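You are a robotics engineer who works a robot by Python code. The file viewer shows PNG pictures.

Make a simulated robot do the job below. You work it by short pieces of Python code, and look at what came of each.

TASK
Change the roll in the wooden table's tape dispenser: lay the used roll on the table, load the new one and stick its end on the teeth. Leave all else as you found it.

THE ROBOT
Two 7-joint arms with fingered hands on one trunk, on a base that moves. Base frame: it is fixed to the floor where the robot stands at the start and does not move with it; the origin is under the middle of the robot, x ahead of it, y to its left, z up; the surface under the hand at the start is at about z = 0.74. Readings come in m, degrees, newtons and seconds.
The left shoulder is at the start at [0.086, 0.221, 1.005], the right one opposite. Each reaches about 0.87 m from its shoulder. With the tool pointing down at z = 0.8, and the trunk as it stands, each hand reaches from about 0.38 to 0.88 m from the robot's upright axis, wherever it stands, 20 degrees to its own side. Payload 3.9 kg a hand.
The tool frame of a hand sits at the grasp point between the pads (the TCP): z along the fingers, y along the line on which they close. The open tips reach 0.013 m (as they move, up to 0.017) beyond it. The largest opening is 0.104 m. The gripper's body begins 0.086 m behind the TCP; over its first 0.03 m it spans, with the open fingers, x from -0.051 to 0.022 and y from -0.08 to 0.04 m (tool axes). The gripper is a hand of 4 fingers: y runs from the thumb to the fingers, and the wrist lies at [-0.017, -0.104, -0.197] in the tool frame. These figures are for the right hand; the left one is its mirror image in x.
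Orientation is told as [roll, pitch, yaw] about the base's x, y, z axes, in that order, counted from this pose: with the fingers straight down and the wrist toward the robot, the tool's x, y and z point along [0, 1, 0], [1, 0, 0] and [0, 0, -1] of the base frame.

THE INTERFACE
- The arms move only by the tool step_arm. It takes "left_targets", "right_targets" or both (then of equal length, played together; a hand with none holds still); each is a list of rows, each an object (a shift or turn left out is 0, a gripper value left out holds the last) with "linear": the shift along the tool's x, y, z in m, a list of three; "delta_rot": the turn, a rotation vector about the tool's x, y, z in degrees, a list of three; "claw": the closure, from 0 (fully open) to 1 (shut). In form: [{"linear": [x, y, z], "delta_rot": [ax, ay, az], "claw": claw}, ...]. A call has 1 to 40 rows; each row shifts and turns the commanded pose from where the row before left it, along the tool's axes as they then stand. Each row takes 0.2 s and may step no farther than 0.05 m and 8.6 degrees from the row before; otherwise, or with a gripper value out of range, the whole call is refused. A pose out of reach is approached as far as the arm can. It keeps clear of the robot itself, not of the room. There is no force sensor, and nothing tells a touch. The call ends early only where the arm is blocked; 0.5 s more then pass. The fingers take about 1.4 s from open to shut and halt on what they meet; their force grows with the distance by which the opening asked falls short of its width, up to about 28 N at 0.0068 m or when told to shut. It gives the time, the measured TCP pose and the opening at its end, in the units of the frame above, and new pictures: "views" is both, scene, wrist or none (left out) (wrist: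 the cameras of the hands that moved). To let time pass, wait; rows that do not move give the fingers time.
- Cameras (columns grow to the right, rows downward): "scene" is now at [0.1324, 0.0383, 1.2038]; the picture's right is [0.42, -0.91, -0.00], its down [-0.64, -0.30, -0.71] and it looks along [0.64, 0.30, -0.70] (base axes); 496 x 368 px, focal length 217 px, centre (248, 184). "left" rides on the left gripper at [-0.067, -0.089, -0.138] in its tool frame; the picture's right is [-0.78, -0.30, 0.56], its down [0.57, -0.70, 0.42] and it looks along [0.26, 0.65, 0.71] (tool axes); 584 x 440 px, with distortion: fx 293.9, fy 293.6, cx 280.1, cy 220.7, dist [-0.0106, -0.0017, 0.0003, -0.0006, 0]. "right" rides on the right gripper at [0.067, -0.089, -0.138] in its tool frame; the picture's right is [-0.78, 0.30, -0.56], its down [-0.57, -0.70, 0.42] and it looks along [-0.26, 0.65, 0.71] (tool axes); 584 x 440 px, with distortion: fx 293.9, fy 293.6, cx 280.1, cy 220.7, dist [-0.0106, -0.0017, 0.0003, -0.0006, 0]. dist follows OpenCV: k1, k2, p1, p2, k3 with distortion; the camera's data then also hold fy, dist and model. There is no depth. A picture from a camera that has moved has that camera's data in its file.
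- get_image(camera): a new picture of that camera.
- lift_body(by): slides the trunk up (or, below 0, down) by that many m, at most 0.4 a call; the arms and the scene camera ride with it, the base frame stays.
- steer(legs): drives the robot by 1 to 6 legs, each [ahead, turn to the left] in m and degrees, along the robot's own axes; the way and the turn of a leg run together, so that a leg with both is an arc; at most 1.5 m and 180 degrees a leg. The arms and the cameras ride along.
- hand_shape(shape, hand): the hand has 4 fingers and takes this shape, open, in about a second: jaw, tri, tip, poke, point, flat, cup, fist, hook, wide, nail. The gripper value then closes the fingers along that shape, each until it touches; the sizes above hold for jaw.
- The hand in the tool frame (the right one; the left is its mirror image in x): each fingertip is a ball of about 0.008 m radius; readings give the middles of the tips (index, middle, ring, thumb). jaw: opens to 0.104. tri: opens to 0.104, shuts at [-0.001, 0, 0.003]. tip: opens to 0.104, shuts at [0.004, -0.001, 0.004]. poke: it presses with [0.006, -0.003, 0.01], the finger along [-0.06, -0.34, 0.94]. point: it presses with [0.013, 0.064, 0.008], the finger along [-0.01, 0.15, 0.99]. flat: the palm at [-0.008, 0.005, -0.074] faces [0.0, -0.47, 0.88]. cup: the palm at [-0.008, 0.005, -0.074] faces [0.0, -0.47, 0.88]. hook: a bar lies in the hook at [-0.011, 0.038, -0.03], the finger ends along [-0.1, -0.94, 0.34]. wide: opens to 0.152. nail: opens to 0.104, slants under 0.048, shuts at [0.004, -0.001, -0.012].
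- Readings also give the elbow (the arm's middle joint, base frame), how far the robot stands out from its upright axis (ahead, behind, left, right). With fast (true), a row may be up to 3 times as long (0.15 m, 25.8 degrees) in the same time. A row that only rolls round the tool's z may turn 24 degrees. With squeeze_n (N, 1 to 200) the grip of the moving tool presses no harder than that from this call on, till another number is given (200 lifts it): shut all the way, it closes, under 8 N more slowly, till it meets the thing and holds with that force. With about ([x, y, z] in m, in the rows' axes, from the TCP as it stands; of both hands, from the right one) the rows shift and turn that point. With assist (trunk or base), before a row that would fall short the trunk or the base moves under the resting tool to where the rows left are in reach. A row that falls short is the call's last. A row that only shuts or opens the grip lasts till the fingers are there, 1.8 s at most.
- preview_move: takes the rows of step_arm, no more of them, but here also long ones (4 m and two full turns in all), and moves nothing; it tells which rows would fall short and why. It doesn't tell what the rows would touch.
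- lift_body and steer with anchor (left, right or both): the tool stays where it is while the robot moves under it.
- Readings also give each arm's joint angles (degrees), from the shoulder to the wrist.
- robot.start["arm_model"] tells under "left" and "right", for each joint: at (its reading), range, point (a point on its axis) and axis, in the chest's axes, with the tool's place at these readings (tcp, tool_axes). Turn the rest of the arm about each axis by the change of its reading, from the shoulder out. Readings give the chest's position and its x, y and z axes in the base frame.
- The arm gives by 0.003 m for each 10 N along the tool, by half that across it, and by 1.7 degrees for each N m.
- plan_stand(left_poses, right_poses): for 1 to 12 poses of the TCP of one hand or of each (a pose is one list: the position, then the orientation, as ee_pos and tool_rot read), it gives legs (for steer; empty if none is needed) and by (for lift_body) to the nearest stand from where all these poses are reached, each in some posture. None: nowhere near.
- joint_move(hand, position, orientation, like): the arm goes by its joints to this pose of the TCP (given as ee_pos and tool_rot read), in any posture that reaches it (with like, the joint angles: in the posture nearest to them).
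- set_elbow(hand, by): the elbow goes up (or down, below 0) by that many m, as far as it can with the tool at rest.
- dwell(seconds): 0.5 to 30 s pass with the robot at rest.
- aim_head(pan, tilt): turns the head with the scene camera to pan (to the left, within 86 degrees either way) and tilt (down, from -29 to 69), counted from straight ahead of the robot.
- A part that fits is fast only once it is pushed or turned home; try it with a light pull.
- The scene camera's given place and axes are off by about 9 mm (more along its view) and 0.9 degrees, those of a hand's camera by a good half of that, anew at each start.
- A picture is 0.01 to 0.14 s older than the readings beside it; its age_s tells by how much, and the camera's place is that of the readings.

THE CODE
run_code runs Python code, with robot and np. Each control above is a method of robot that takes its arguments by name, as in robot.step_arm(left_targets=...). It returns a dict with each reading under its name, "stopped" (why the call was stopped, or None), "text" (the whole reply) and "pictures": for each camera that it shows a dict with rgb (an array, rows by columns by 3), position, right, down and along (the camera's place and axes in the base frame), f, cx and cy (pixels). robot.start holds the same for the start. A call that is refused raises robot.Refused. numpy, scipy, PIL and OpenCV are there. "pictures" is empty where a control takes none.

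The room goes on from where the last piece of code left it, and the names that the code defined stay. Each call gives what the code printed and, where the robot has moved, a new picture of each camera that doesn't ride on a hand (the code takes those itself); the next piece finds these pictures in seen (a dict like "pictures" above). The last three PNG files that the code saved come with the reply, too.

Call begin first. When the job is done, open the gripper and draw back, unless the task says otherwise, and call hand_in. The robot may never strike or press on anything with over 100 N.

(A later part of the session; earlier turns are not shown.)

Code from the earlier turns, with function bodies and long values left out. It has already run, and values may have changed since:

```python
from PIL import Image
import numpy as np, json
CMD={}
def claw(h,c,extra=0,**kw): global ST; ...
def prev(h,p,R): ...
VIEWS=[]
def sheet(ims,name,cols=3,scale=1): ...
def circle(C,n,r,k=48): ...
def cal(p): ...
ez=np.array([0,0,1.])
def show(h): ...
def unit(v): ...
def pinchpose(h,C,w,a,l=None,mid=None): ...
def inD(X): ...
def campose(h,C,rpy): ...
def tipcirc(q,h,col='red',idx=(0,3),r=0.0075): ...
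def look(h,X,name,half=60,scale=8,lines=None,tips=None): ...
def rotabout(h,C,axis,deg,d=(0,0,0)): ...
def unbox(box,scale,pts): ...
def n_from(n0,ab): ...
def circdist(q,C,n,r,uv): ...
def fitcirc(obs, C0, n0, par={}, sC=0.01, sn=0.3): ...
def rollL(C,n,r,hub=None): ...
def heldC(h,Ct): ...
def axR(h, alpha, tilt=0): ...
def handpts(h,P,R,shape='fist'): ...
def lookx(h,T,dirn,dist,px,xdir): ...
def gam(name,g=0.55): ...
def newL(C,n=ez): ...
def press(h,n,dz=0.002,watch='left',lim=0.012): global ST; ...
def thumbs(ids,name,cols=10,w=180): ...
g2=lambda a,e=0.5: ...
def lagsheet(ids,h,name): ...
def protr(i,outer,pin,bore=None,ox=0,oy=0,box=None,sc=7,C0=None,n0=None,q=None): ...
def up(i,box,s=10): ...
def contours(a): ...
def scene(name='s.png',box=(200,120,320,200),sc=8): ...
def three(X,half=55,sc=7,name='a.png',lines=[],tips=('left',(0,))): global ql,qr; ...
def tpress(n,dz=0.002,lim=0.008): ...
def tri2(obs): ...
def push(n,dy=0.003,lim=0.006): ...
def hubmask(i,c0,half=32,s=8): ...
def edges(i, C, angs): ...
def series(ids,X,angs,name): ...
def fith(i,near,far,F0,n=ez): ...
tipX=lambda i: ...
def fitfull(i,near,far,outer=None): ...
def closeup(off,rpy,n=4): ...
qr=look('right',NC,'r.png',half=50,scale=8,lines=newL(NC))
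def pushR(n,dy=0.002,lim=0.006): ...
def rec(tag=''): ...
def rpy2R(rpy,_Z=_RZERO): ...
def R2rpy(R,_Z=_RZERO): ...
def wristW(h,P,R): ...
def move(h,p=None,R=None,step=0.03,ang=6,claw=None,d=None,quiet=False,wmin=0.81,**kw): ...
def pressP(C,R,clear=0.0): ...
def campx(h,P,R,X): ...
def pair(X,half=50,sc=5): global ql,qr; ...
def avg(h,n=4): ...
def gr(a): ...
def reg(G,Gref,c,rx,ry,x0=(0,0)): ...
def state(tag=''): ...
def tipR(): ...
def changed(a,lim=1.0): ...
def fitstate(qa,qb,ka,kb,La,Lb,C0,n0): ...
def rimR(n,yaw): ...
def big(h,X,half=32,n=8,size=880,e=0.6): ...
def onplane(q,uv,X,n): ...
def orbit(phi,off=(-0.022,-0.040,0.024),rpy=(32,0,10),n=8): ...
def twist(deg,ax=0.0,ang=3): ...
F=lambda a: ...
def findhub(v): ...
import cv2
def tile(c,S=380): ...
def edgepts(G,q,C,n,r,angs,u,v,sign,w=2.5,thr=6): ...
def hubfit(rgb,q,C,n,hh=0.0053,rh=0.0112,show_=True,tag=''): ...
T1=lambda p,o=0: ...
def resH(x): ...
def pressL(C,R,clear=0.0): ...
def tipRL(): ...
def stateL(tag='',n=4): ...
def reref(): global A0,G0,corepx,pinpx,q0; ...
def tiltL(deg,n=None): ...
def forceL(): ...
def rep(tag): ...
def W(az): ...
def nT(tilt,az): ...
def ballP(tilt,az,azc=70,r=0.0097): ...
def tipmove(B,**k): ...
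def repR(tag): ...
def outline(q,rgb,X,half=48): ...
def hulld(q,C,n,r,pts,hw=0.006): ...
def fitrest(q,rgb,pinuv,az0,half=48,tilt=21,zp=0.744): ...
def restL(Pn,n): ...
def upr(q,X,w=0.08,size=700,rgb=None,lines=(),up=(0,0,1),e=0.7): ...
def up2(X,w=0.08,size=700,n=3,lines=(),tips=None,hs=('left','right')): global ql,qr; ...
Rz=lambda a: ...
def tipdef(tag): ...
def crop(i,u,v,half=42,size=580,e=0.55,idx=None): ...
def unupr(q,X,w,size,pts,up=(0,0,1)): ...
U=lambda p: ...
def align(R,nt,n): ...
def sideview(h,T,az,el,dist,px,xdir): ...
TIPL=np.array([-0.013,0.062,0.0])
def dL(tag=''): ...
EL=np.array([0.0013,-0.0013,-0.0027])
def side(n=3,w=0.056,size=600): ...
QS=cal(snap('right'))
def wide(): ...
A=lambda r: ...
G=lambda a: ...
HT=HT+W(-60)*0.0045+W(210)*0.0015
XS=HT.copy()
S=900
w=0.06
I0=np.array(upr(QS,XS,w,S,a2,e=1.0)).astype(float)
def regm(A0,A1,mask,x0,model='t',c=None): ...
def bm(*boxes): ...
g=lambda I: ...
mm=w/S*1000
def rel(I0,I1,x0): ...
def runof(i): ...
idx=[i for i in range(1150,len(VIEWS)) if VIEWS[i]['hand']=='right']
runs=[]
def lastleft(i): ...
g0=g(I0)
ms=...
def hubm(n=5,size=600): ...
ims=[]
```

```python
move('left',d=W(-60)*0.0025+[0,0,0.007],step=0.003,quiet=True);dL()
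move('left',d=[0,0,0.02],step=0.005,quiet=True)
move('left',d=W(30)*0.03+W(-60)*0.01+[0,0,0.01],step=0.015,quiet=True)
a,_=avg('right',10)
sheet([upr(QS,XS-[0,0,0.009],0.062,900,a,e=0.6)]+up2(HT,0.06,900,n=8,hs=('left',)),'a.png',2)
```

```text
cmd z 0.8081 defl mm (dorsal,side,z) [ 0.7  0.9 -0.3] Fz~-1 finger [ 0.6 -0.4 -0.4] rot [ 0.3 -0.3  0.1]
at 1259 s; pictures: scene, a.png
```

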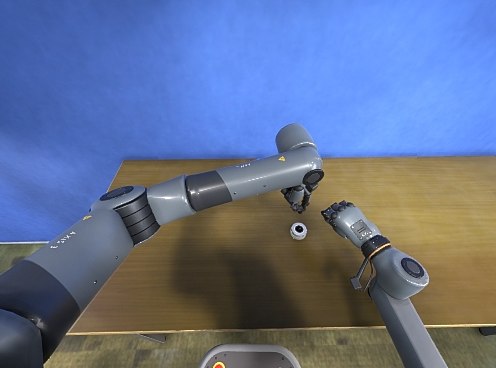

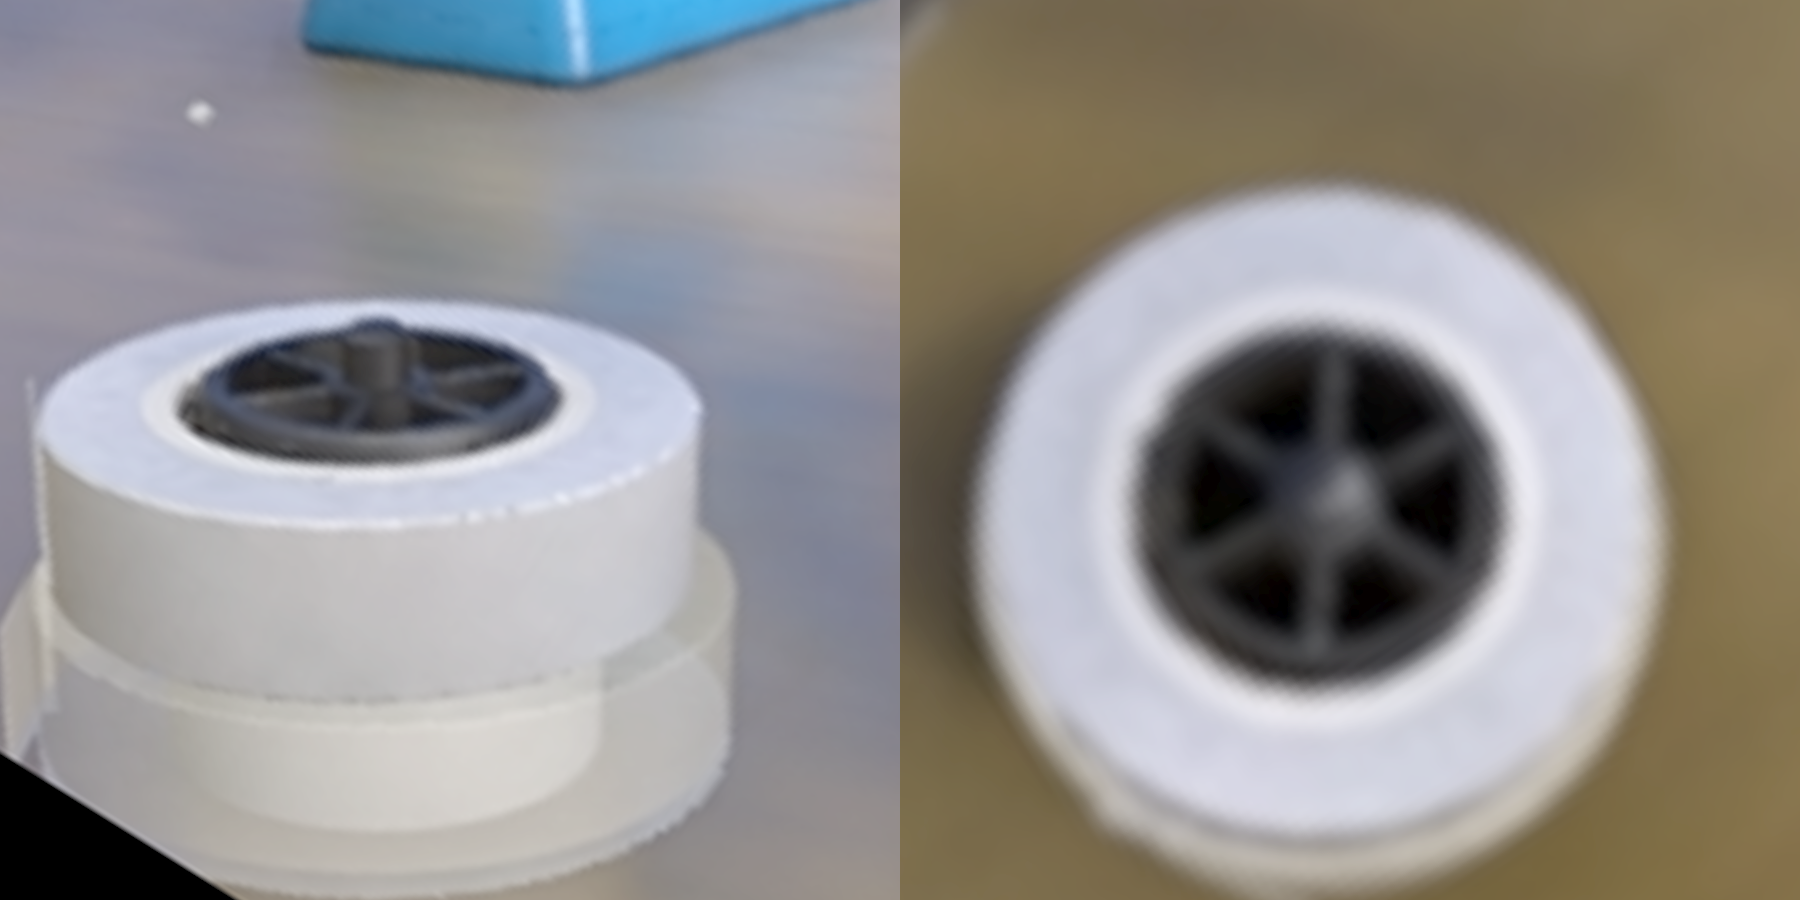

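```python
a,q=avg('right',4)
Uq=lambda p:unupr(QS,XS-[0,0,0.009],0.062,900,p)
Cu,nu,_=fitcirc([(QS,Uq([[38,432],[100,368],[230,316],[400,299],[560,320],[670,368],[703,415],[640,472],[500,516],[360,526],[200,510],[80,472]]),0.006,0.0223),(QS,Uq([[70,620],[150,668],[260,693],[380,700],[500,690],[620,650]]),-0.006,0.0223)],HT-[0,0,0.011],ez,sC=0.002)
RL=rpy2R([0,20,-60])
move('left',Cu+[0,0,0.075]+W(120)*0.05-RL@TIPL,RL,step=0.02,ang=4)
SC=np.array([Cu[0],Cu[1],0.7508])
lR=[0.010,0.063,0.0005];mR=[0.0045,-0.0005,0.0033]
apR=unit(-ez+W(110)*1.0)
Pr,Rr=pinchpose('right',SC,W(20),apR,lR,mR);print(Pr,R2rpy(Rr),wristW('right',Pr,Rr))
move('right',d=[0,-0.02,0.07],quiet=True)
prev('right',Pr-apR*0.06+[0,0,0.02],Rr)
```

```text
C [ 0.6019 -0.1478  0.7593] n [-0.0129  0.0013  0.9999] {} rms px 0.58 sd mm [0.7 0.5 0.3] deg [0.4 0.3]
left pos [ 0.5619 -0.0491  0.8521] rpy [  0.   20.6 -60.3] gap 0.0001 err mm [ 2.9 -1.6 -3.4] deg 0.67 q [50.3, 30.4, -60.4, 116.4, 54.1, -88.1, 24.2] elbow [0.4503, 0.3097, 1.0031] chest z 1.149 
[ 0.6035 -0.1531  0.7499] [44.6801  6.0489 13.2824] [ 0.5506 -0.3203  0.8883]
every row is in reach
right fingertips at the last pose, as now bent (base frame): [[0.624, -0.226, 0.858], [0.624, -0.24, 0.845], [0.624, -0.258, 0.836], [0.634, -0.187, 0.838]]
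at 1261 s; pictures: scene
```

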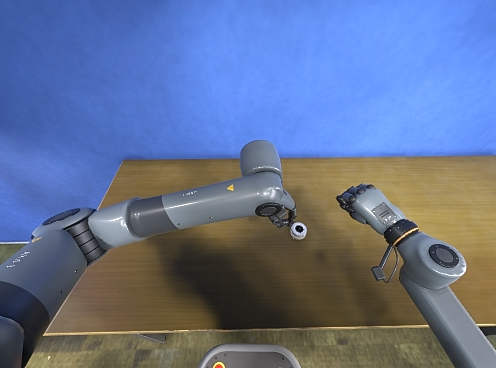

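```python
move('right',Pr-apR*0.09+[0,-0.02,0.05],Rr,step=0.02,ang=6)
ST=robot.hand_shape(shape='tip',hand='right');claw('right',0.38,2,squeeze_n=10)
move('right',Pr-apR*0.05+[0,0,0.008],step=0.015)
sheet(up2(Cu,0.12,900,n=3,lines=rollL(Cu,ez,0.0223)+newL(SC*[1,1,0]+[0,0,0.7478]),tips=('right',(0,3))),'a.png',2)
```

```text
right pos [ 0.624  -0.2344  0.8633] rpy [44.9  6.4 13.1] gap 0.0003 err mm [-1.3 -1.5 -0.3] deg 0.46 q [26.3, 88.9, -58.2, 101.1, -29.2, 31.9, 153.8] elbow [0.2719, -0.5073, 1.1426] chest z 1.1509 
right gap 0.066 tips [[0.0105, 0.0391, 0.0044], [-0.0113, -0.0038, -0.046], [-0.0309, -0.0072, -0.0539], [-0.0003, -0.0412, 0.0028]] None
right pos [ 0.6129 -0.1856  0.7947] rpy [44.7  6.3 13.3] gap 0.066 err mm [-2.7  0.7  1.4] deg 0.25 q [25.9, 79.0, -63.6, 99.4, -34.1, 23.5, 152.5] elbow [0.2853, -0.4896, 1.093] chest z 1.1508
at 1269 s; pictures: scene, a.png
```

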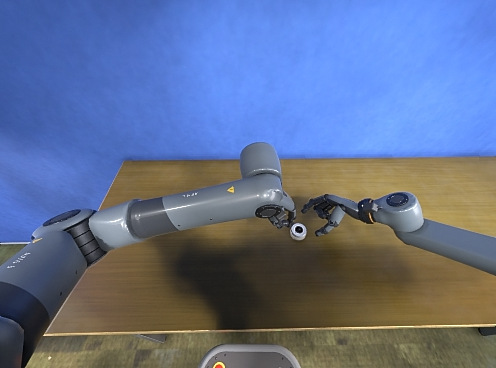

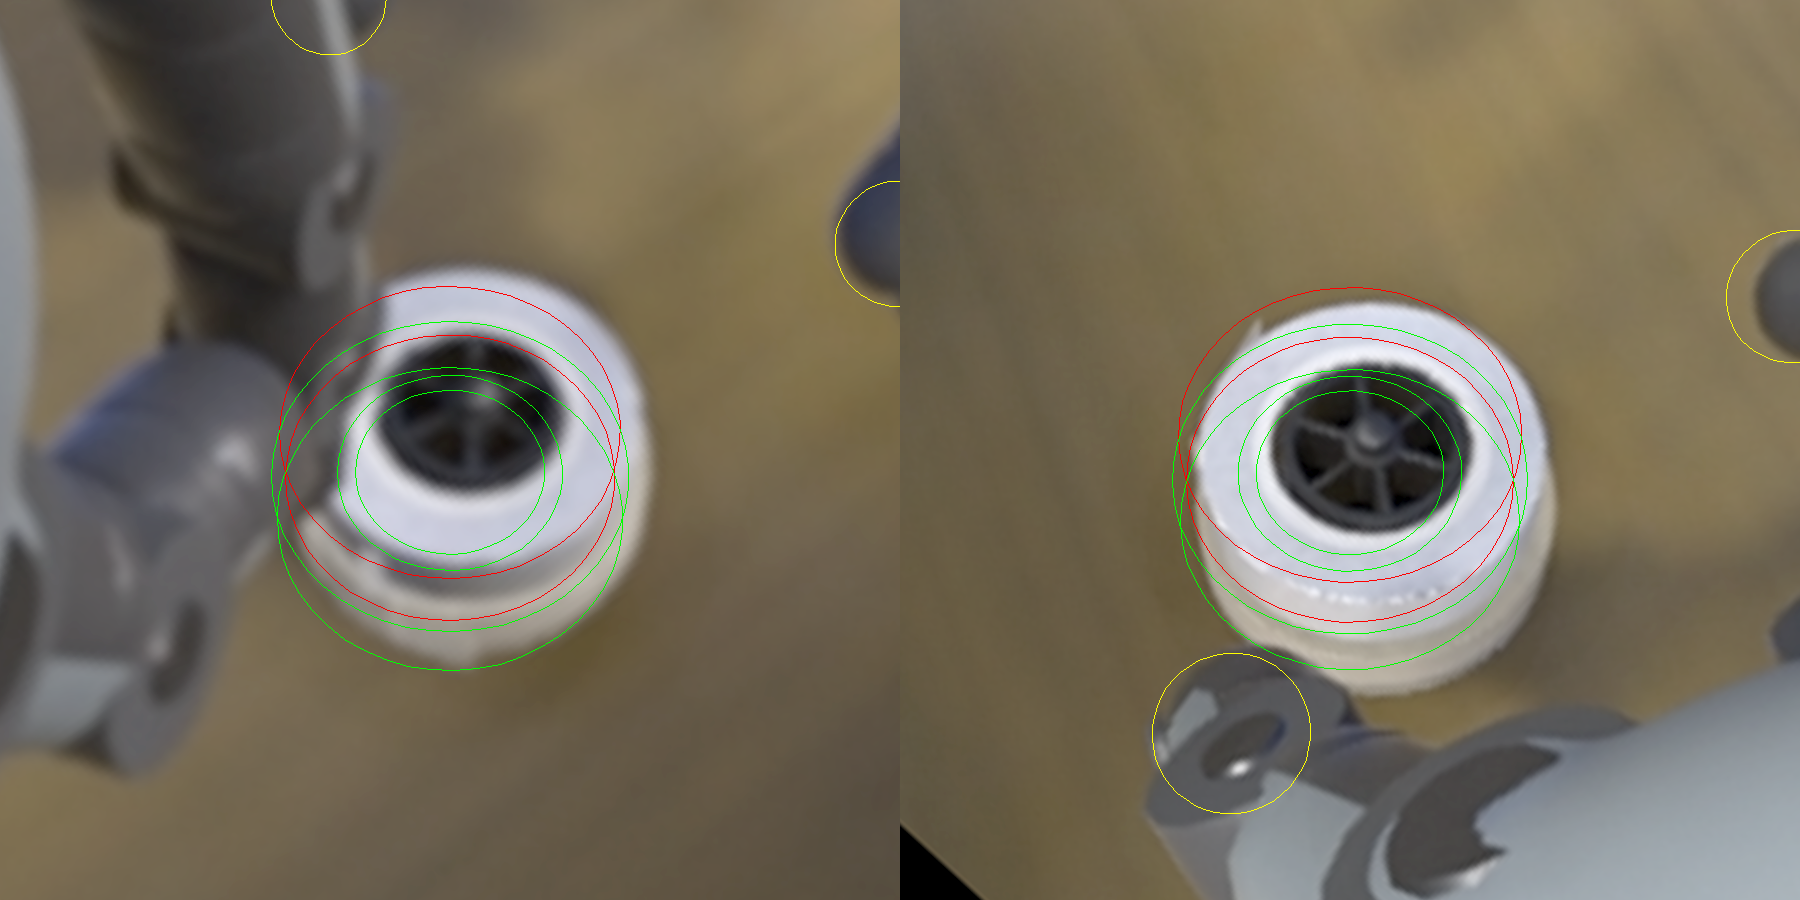

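```python
NC=np.array([0.6036,-0.1528,0.7478]);SC=np.array([NC[0],NC[1],0.7516])
Pr,Rr=pinchpose('right',SC,W(20),apR,lR,mR)
er=qr['P']-CMD['right'][0];print(er)
move('right',Pr-er*0.7-apR*0.015+[0,0,0.003],step=0.012,quiet=True)
move('right',Pr-er*0.7,step=0.005)
claw('right',0.47,1)
def tipsQ(q,h): return np.array([q['P']+q['R']@np.array(t) for t in ST[h+'_fingertips']])
ims=up2(NC+[0,0,0.008],0.11,900,n=3,lines=newL(NC));print(tipsQ(qr,'right'))
sheet(ims,'a.png',2)
```

```text
[-0.0018  0.0006  0.0008]
right pos [ 0.6052 -0.1588  0.7505] rpy [44.7  6.3 13.2] gap 0.066 err mm [-1.3 -0.3  0.4] deg 0.27 q [24.8, 72.3, -66.3, 96.3, -35.6, 19.5, 150.1] elbow [0.2941, -0.4873, 1.0637] chest z 1.1508 
right gap 0.054 tips [[0.0103, 0.034, 0.0043], [-0.0114, -0.003, -0.0452], [-0.0309, -0.0072, -0.0539], [0.0002, -0.0361, 0.0029]] None
[[ 0.6365 -0.1409  0.7513]
 [ 0.6142 -0.1978  0.7751]
 [ 0.6139 -0.2183  0.7681]
 [ 0.5698 -0.1649  0.7528]]
at 1272 s; pictures: scene, a.png
```

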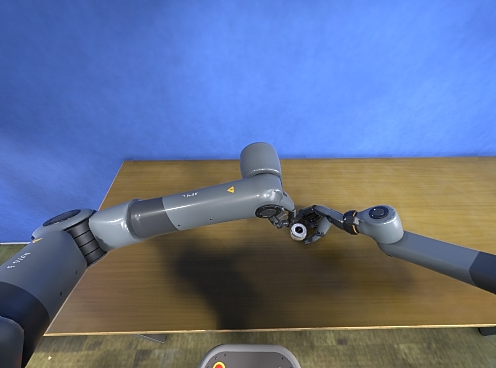

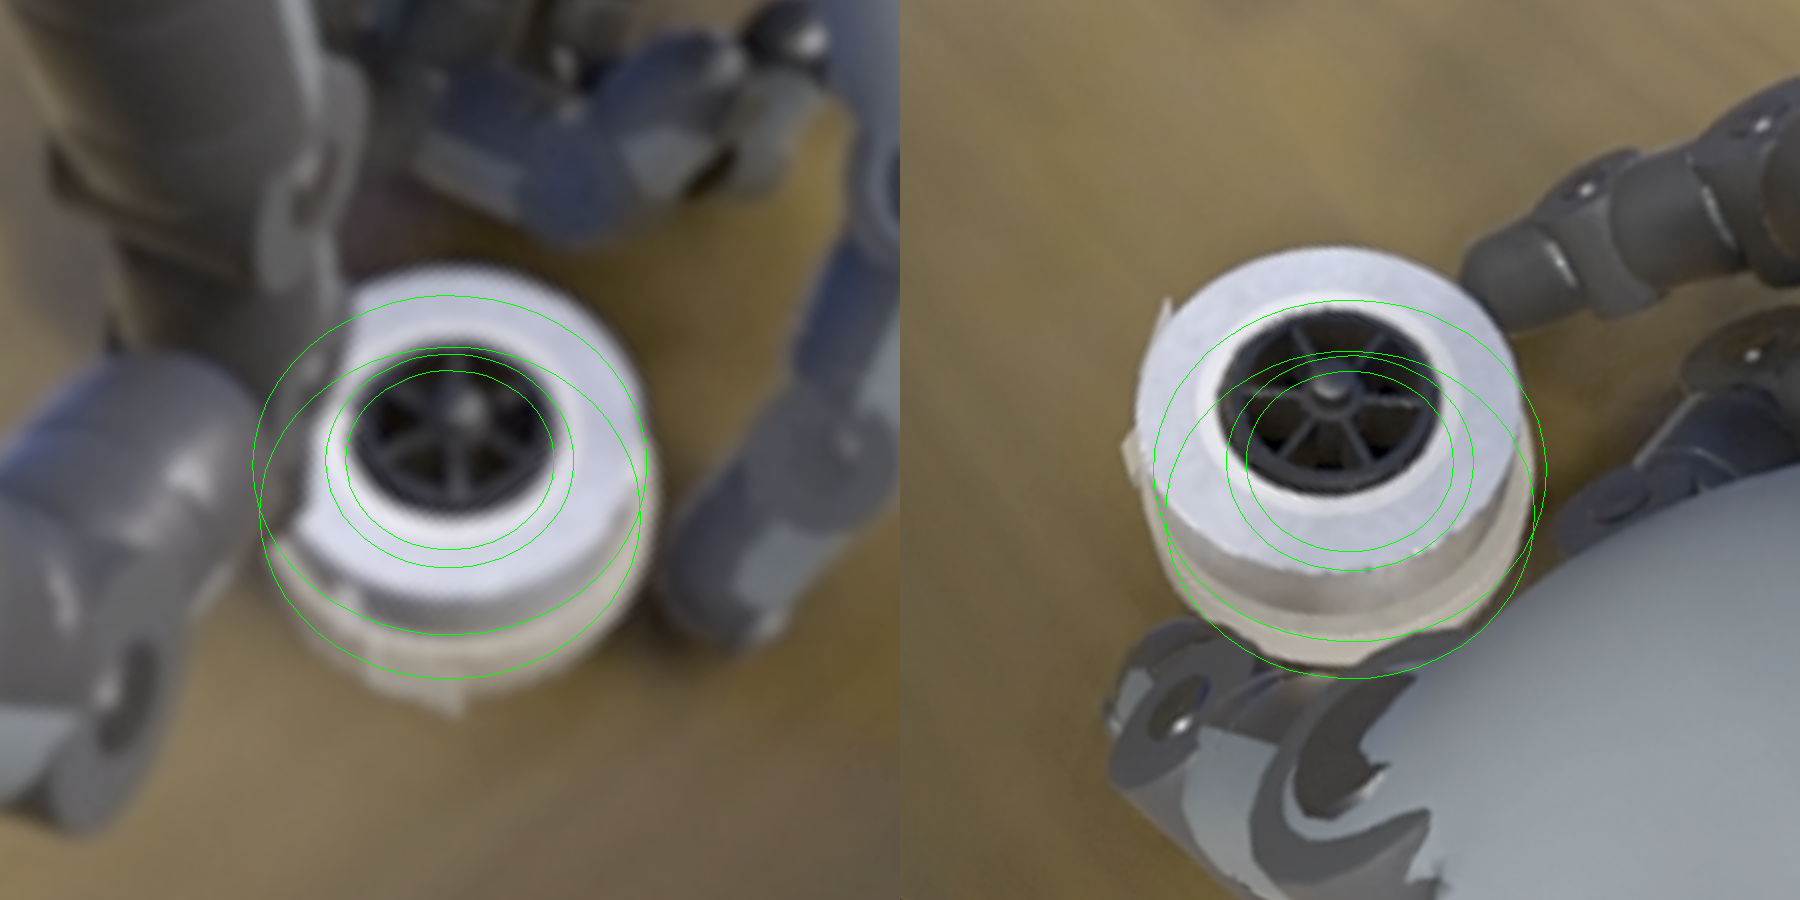

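```python
move('right',d=[-0.0005,0.002,-0.0006],quiet=True)
claw('right',1.0,3,squeeze_n=12)
ims=up2(NC+[0,0,0.008],0.10,600,n=3,hs=('right',));print(tipsQ(qr,'right'))
a,q=avg('right',3);QR=q
PT=np.array([0.6028,-0.1500,0.7728])
move('left',PT+[0,0,0.045]-EL-RL@TIPL,step=0.015,quiet=True)
move('left',PT+[0,0,0.0075+0.012]-EL-RL@TIPL,step=0.01)
ims+=up2(PT,0.08,600,n=3,tips=('left',(0,)))
sheet(ims,'a.png',3)
```

```text
right gap 0.0431 tips [[0.0092, 0.0284, 0.0036], [-0.0105, -0.0034, -0.056], [-0.0309, -0.0054, -0.0629], [-0.0009, -0.0297, 0.0028]] None
[[ 0.631  -0.1409  0.7516]
 [ 0.616  -0.2018  0.7834]
 [ 0.6175 -0.2214  0.7742]
 [ 0.5759 -0.1618  0.7514]]
left pos [ 0.5864 -0.0937  0.8136] rpy [ -0.3  20.7 -60.3] gap 0.0001 err mm [ 2.8 -2.  -2.6] deg 0.78 q [52.7, 21.6, -65.0, 102.1, 51.2, -82.3, 22.0] elbow [0.451, 0.2651, 0.9975] chest z 1.1508
at 1277 s; pictures: scene, a.png
```

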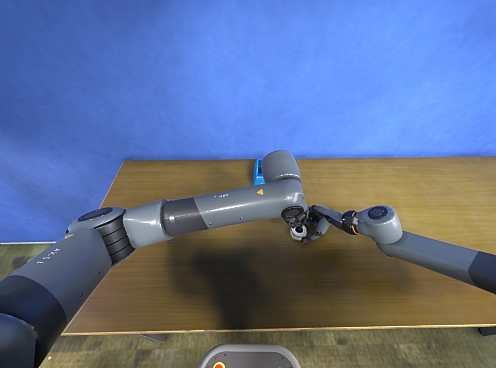

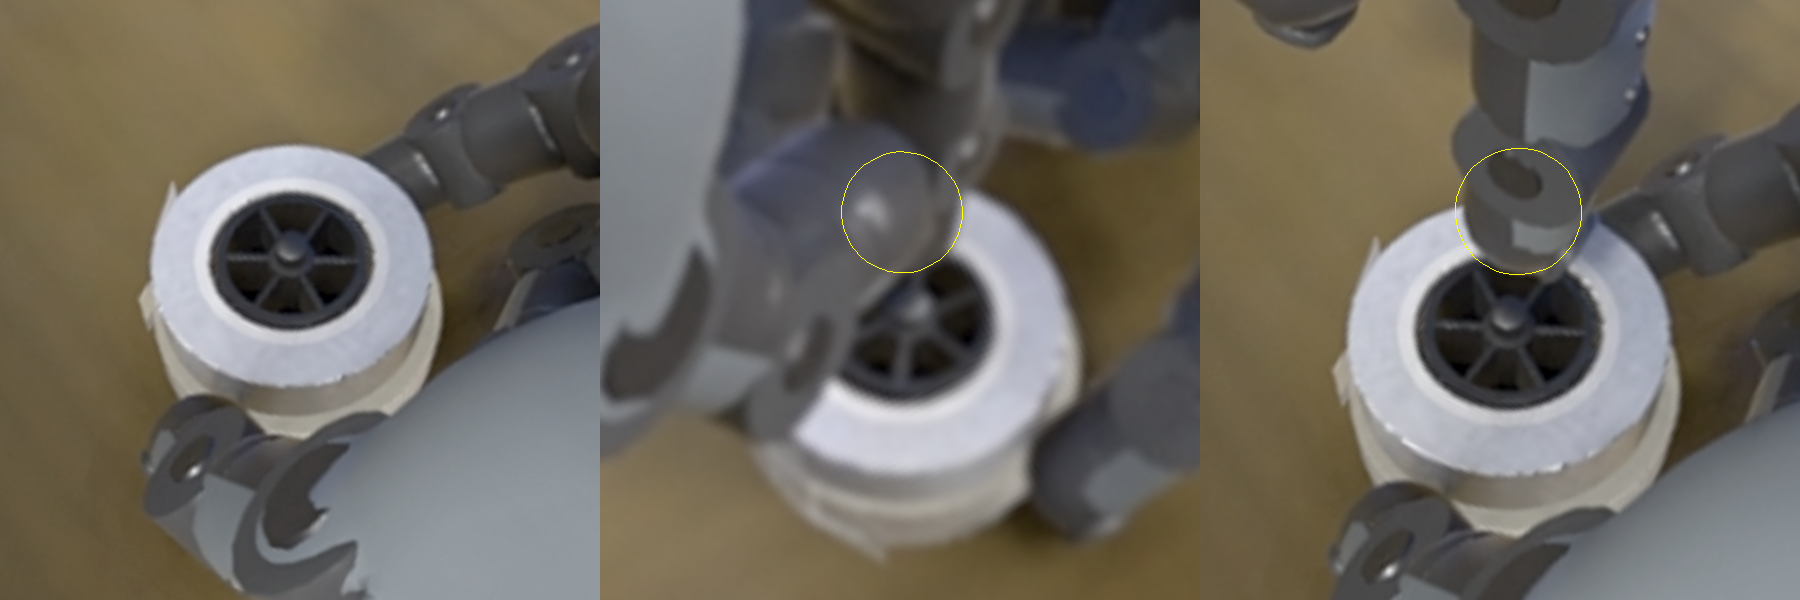

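```python
PT=np.array([0.6023,-0.1526,0.7728])
move('left',d=[-0.003,-0.0006,-0.009],step=0.005,quiet=True);dL()
ims=up2(PT,0.07,600,n=3,hs=('right',))
for dz in(0.004,0.003):
    move('left',d=[0,0,-dz],step=0.003,quiet=True);dL();ims+=up2(PT,0.07,600,n=3,hs=('right',))
sheet(ims,'a.png',3)
```

```text
cmd z 0.8072 defl mm (dorsal,side,z) [ 3.1 -0.5  0.9] Fz~2 finger [ 0.2  0.9 -0.5] rot [ 0.7 -0.2  0.3]
 cmd z 0.8032 defl mm (dorsal,side,z) [ 2.3  0.2 -0.7] Fz~-2 finger [ 0.2  0.9 -0.5] rot [ 0.7 -0.1  0.3]
 cmd z 0.8002 defl mm (dorsal,side,z) [ 2.5 -0.2  0.2] Fz~0 finger [ 0.2  0.9 -0.5] rot [ 0.4 -0.2  0.3]
at 1280 s; pictures: scene, a.png
```

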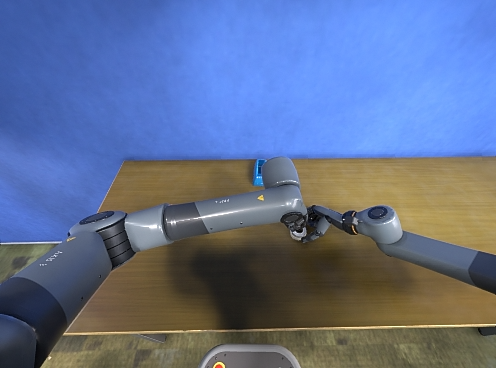

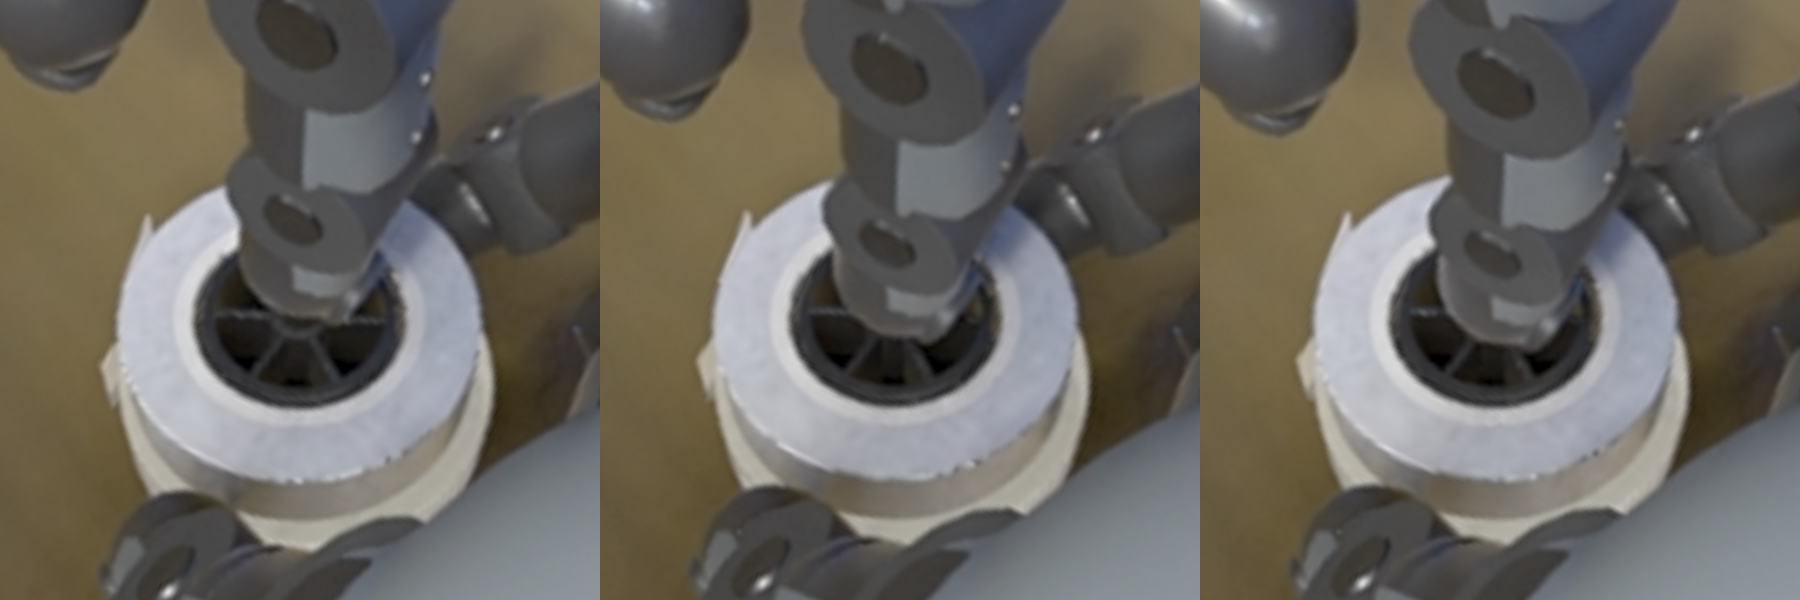

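```python
move('left',d=W(120)*0.001+[0,0,-0.004],step=0.002,quiet=True);dL()
def rv(size=600,w=0.07):
    a,q=avg('right',3);print('   right z %.4f'%q['P'][2],'err',np.round((q['P']-CMD['right'][0])*1000,1),'gap',ST['right_finger_gap'],'tips z',np.round(tipsQ(q,'right')[[0,3],2],4));return upr(QR,PT,w,size,a,e=0.65)
ims=[rv()]
for dz in(0.002,0.002):
    move('right',d=[0,0,dz],step=0.002,quiet=True);dL();ims.append(rv())
sheet(ims,'a.png',3)
```

```text
cmd z 0.7962 defl mm (dorsal,side,z) [ 1.8 -0.1  3.9] Fz~9 finger [ 0.2  0.9 -0.5] rot [-0.3 -0.1  0.2]
   right z 0.7504 err [-1.1  0.2  0.9] gap 0.0418 tips z [0.7513 0.7516]
 cmd z 0.7962 defl mm (dorsal,side,z) [ 1.8 -0.2  3.9] Fz~9 finger [ 0.2  0.9 -0.5] rot [-0.3 -0.1  0.2]
   right z 0.7518 err [-1.1 -0.5  0.3] gap 0.0417 tips z [0.7527 0.753 ]
 cmd z 0.7962 defl mm (dorsal,side,z) [2.8 0.3 4.6] Fz~11 finger [ 0.3  1.6 -2. ] rot [-0.3 -0.1  0.3]
   right z 0.7544 err [-0.8  0.   0.8] gap 0.0391 tips z [0.7551 0.7555]
at 1282 s; pictures: scene, a.png
```

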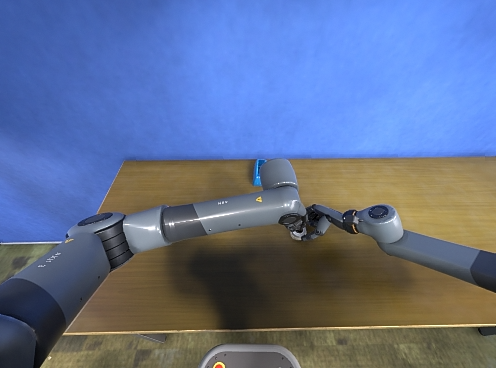

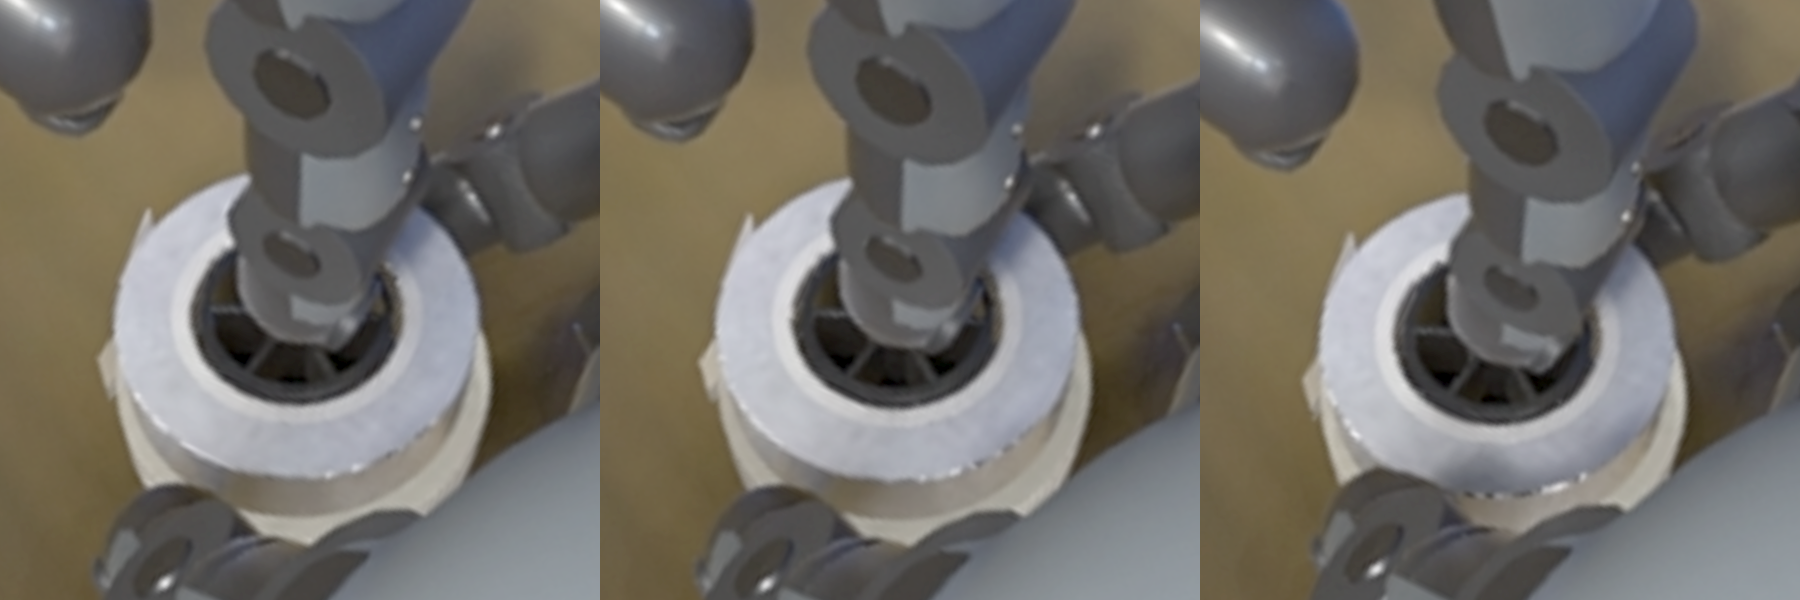

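```python
claw('right',0.48,1)
move('right',d=[0,0.0005,0.0040],step=0.003,quiet=True)
claw('right',1.0,3,squeeze_n=15);dL()
ims=[rv()]
for dz in(0.002,0.002):
    move('right',d=[0,0,dz],step=0.002,quiet=True);dL();ims.append(rv())
sheet(ims,'a.png',3)
```

```text
right gap 0.0547 tips [[0.0097, 0.0342, 0.0021], [-0.011, -0.0042, -0.0457], [-0.0297, -0.0075, -0.0541], [0.0, -0.0362, 0.0029]] None
right gap 0.0374 tips [[0.0089, 0.0248, 0.0036], [-0.0105, -0.0041, -0.0564], [-0.0301, -0.0058, -0.0631], [-0.0012, -0.0294, 0.003]] None
 cmd z 0.7962 defl mm (dorsal,side,z) [3.2 0.4 3. ] Fz~7 finger [0.3 1.1 0.5] rot [-0.5 -0.2  0.4]
   right z 0.7583 err [-1.2  0.2  0.8] gap 0.0374 tips z [0.7593 0.7585]
 cmd z 0.7962 defl mm (dorsal,side,z) [2.1 0.3 3.7] Fz~9 finger [ 0.  -0.8  0.3] rot [-0.5 -0.2  0.5]
   right z 0.7596 err [-1.6 -0.3  0. ] gap 0.0368 tips z [0.7605 0.7593]
 cmd z 0.7962 defl mm (dorsal,side,z) [4.1 0.  3.2] Fz~8 finger [-0.2  1.2  0.3] rot [-0.5 -0.2  0.5]
   right z 0.7608 err [-1.8 -0.4 -0.8] gap 0.0371 tips z [0.7617 0.7606]
at 1288 s; pictures: scene, a.png
```

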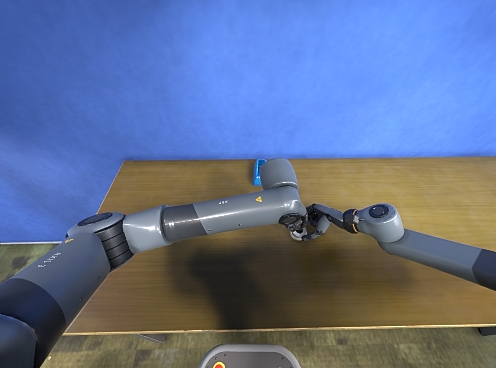

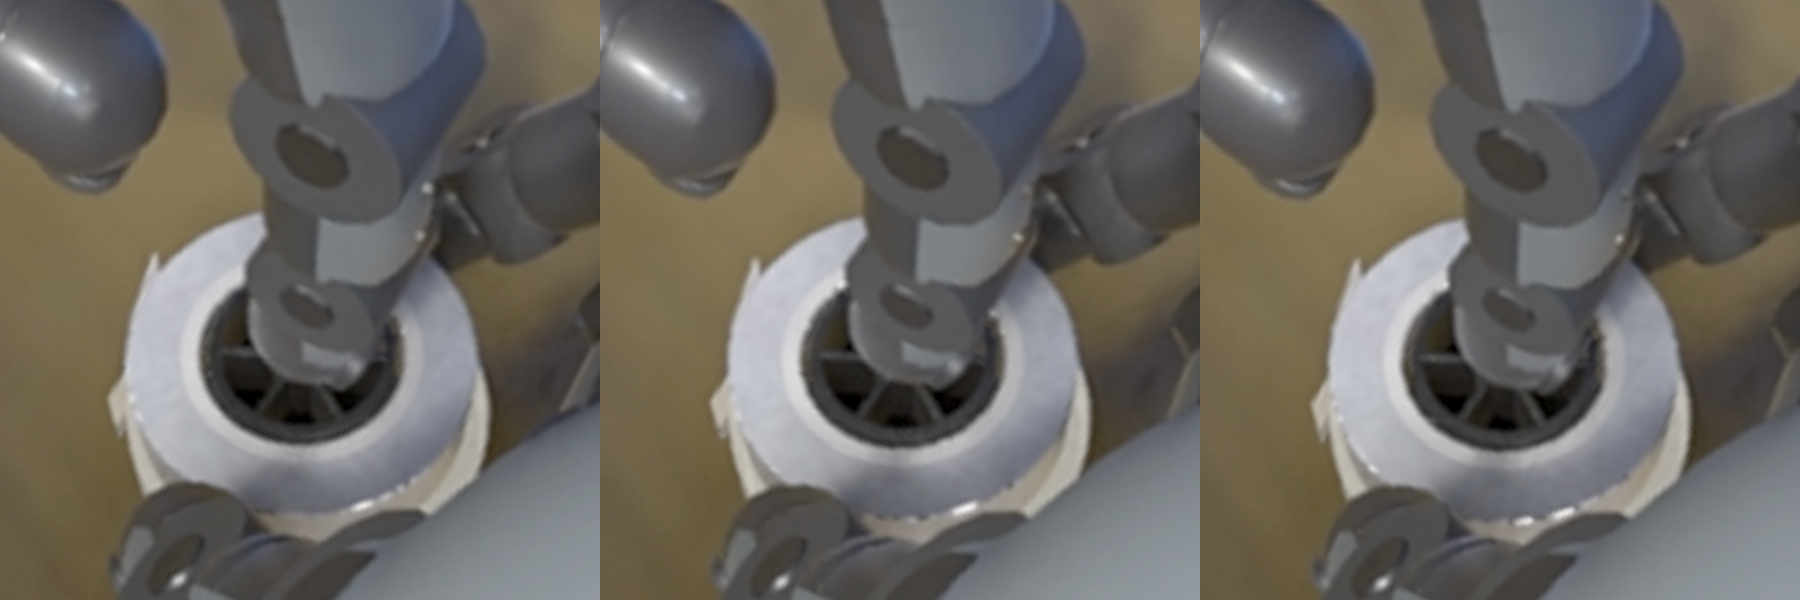

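```python
move('left',d=W(120)*0.0015+[0,0,-0.002],step=0.002,quiet=True);dL()
ims=[]
for dz in(0.0015,0.0015,0.0015):
    move('right',d=[0,0,dz],step=0.002,quiet=True);dL();ims.append(rv())
    if ST['right_finger_gap']<0.034: break
sheet(ims,'a.png',3)
```

```text
cmd z 0.7942 defl mm (dorsal,side,z) [ 5.  -0.2  5.3] Fz~13 finger [-0.2  1.2  0.3] rot [-0.8 -0.2  0.5]
 cmd z 0.7942 defl mm (dorsal,side,z) [2.4 0.3 5.1] Fz~12 finger [0.5 0.  0.3] rot [-0.8 -0.1  0.3]
   right z 0.7666 err [-0.2  1.2  3.5] gap 0.0318 tips z [0.768  0.7706]
at 1290 s; pictures: scene, a.png
```

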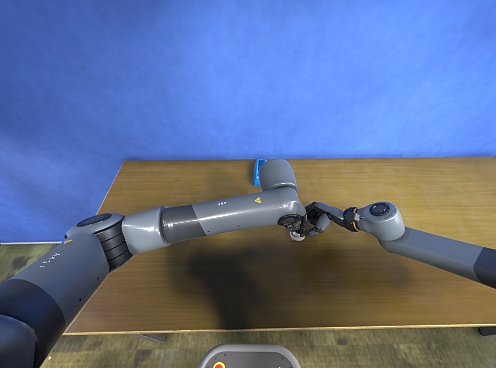

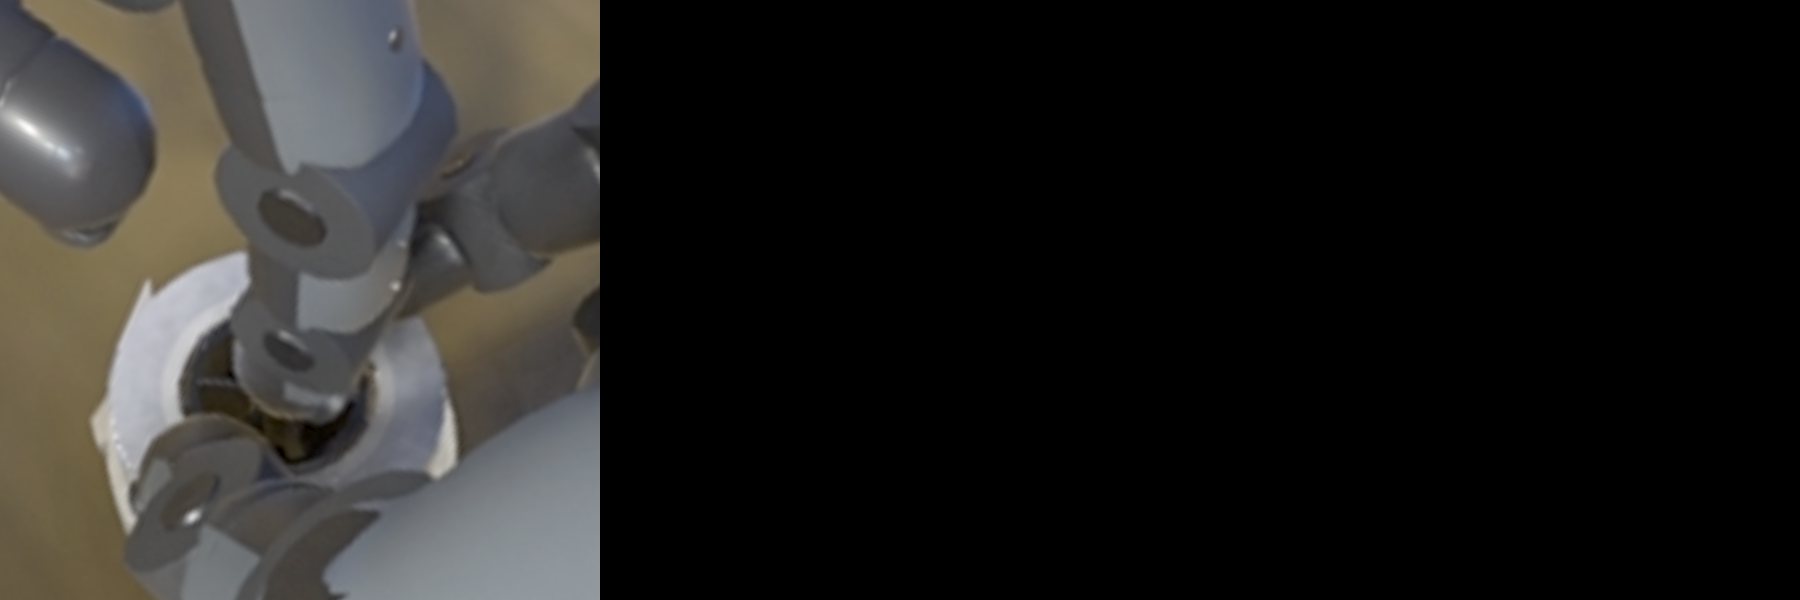

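```python
claw('right',0.42,2)
move('left',d=W(-60)*0.003+[0,0,0.006],step=0.003,quiet=True)
move('left',d=[0,0,0.04],step=0.008,quiet=True)
move('left',d=W(120)*0.10+[0,0,0.03],quiet=True)
move('right',d=-apR*0.03+[0,0,0.03],step=0.012,quiet=True)
ST=robot.hand_shape(shape='fist',hand='right')
T=np.array([0.6023,-0.1520,0.7665])
for px,xd in[((150,250),W(110)),((150,330),W(110)),((100,250),W(110)),((150,250),W(60))]:
    P,R=sideview('right',T,200,88,0.15,px,xd)
sheet(up2(T,0.07,800,n=4,hs=('right',)),'a.png',1)
```

```text
right gap 0.0612 tips [[0.0097, 0.0364, 0.0041], [-0.0107, -0.0042, -0.0458], [-0.0296, -0.0071, -0.0545], [0.0001, -0.0387, 0.0027]] None
200 88 (150, 250) P [ 0.6408 -0.2078  0.7691] rpy [-1. 22. 20.] wrist [ 0.624  -0.2275  0.991 ] fist low 0.762 cam z 0.929 fist-T 0.055
200 88 (150, 330) P [ 0.6608 -0.1793  0.7686] rpy [ 7. 11. 22.] wrist [ 0.6143 -0.2409  0.9782] fist low 0.765 cam z 0.928 fist-T 0.032
200 88 (100, 250) P [ 0.656  -0.2191  0.7793] rpy [-8. 18. 17.] wrist [ 0.6158 -0.2212  0.999 ] fist low 0.772 cam z 0.928 fist-T 0.063
200 88 (150, 250) P [ 0.5843 -0.2175  0.7671] rpy [  0.  23. -30.] wrist [ 0.5579 -0.2238  0.9889] fist low 0.76 cam z 0.929 fist-T 0.055
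at 1298 s; pictures: scene, a.png
```

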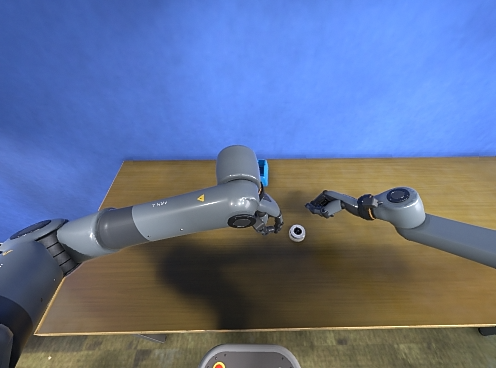

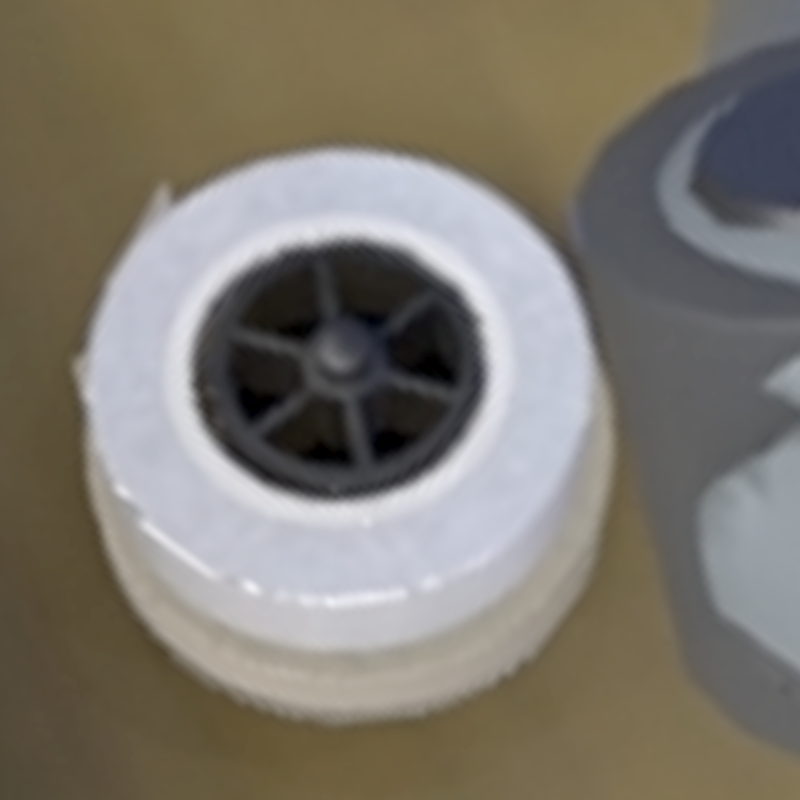

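```python
move('left',d=W(120)*0.06+[0,0,0.02],quiet=True)
move('right',d=[0.01,-0.07,0.09],quiet=True)
P,R=sideview('right',T,200,89,0.155,(130,250),W(110))
P1=P+[0,-0.05,0.13]
ST=robot.joint_move(hand='right',position=[float(v) for v in P1],orientation=[float(v) for v in R2rpy(R)],like=[55,60,-85,115,40,-50,45]);CMD['right']=(P1.copy(),R.copy());show('right');print(ST['stopped'])
move('right',P+[0,0,0.03],quiet=True);move('right',P,step=0.01)
a,q=avg('right',14);T=np.array([0.5985,-0.1525,0.7665])
Image.fromarray(np.array(upr(q,T,0.06,1200,a,up=(1,0,0),e=0.5))).save('a.png');print(q['position'])
```

```text
200 89 (130, 250) P [ 0.6472 -0.2127  0.7776] rpy [-4. 21. 18.] wrist [ 0.6243 -0.2237  0.9996] fist low 0.77 cam z 0.934 fist-T 0.061
right pos [ 0.6477 -0.2628  0.9073] rpy [-3.8 21.3 18.4] gap 0.0 err mm [ 0.5 -0.1 -0.3] deg 0.27 q [42.8, 76.9, -45.2, 120.5, 71.7, -77.5, 31.8] elbow [0.3402, -0.483, 1.127] chest z 1.1523 
None
right pos [ 0.6482 -0.2123  0.7776] rpy [-3.8 21.3 18.3] gap 0.0 err mm [ 1.   0.4 -0. ] deg 0.34 q [37.8, 62.0, -57.1, 112.4, 52.4, -70.5, 37.8] elbow [0.3612, -0.4498, 1.053] chest z 1.1523 
[ 0.6008 -0.1527  0.9215]
at 1306 s; pictures: scene, a.png
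```

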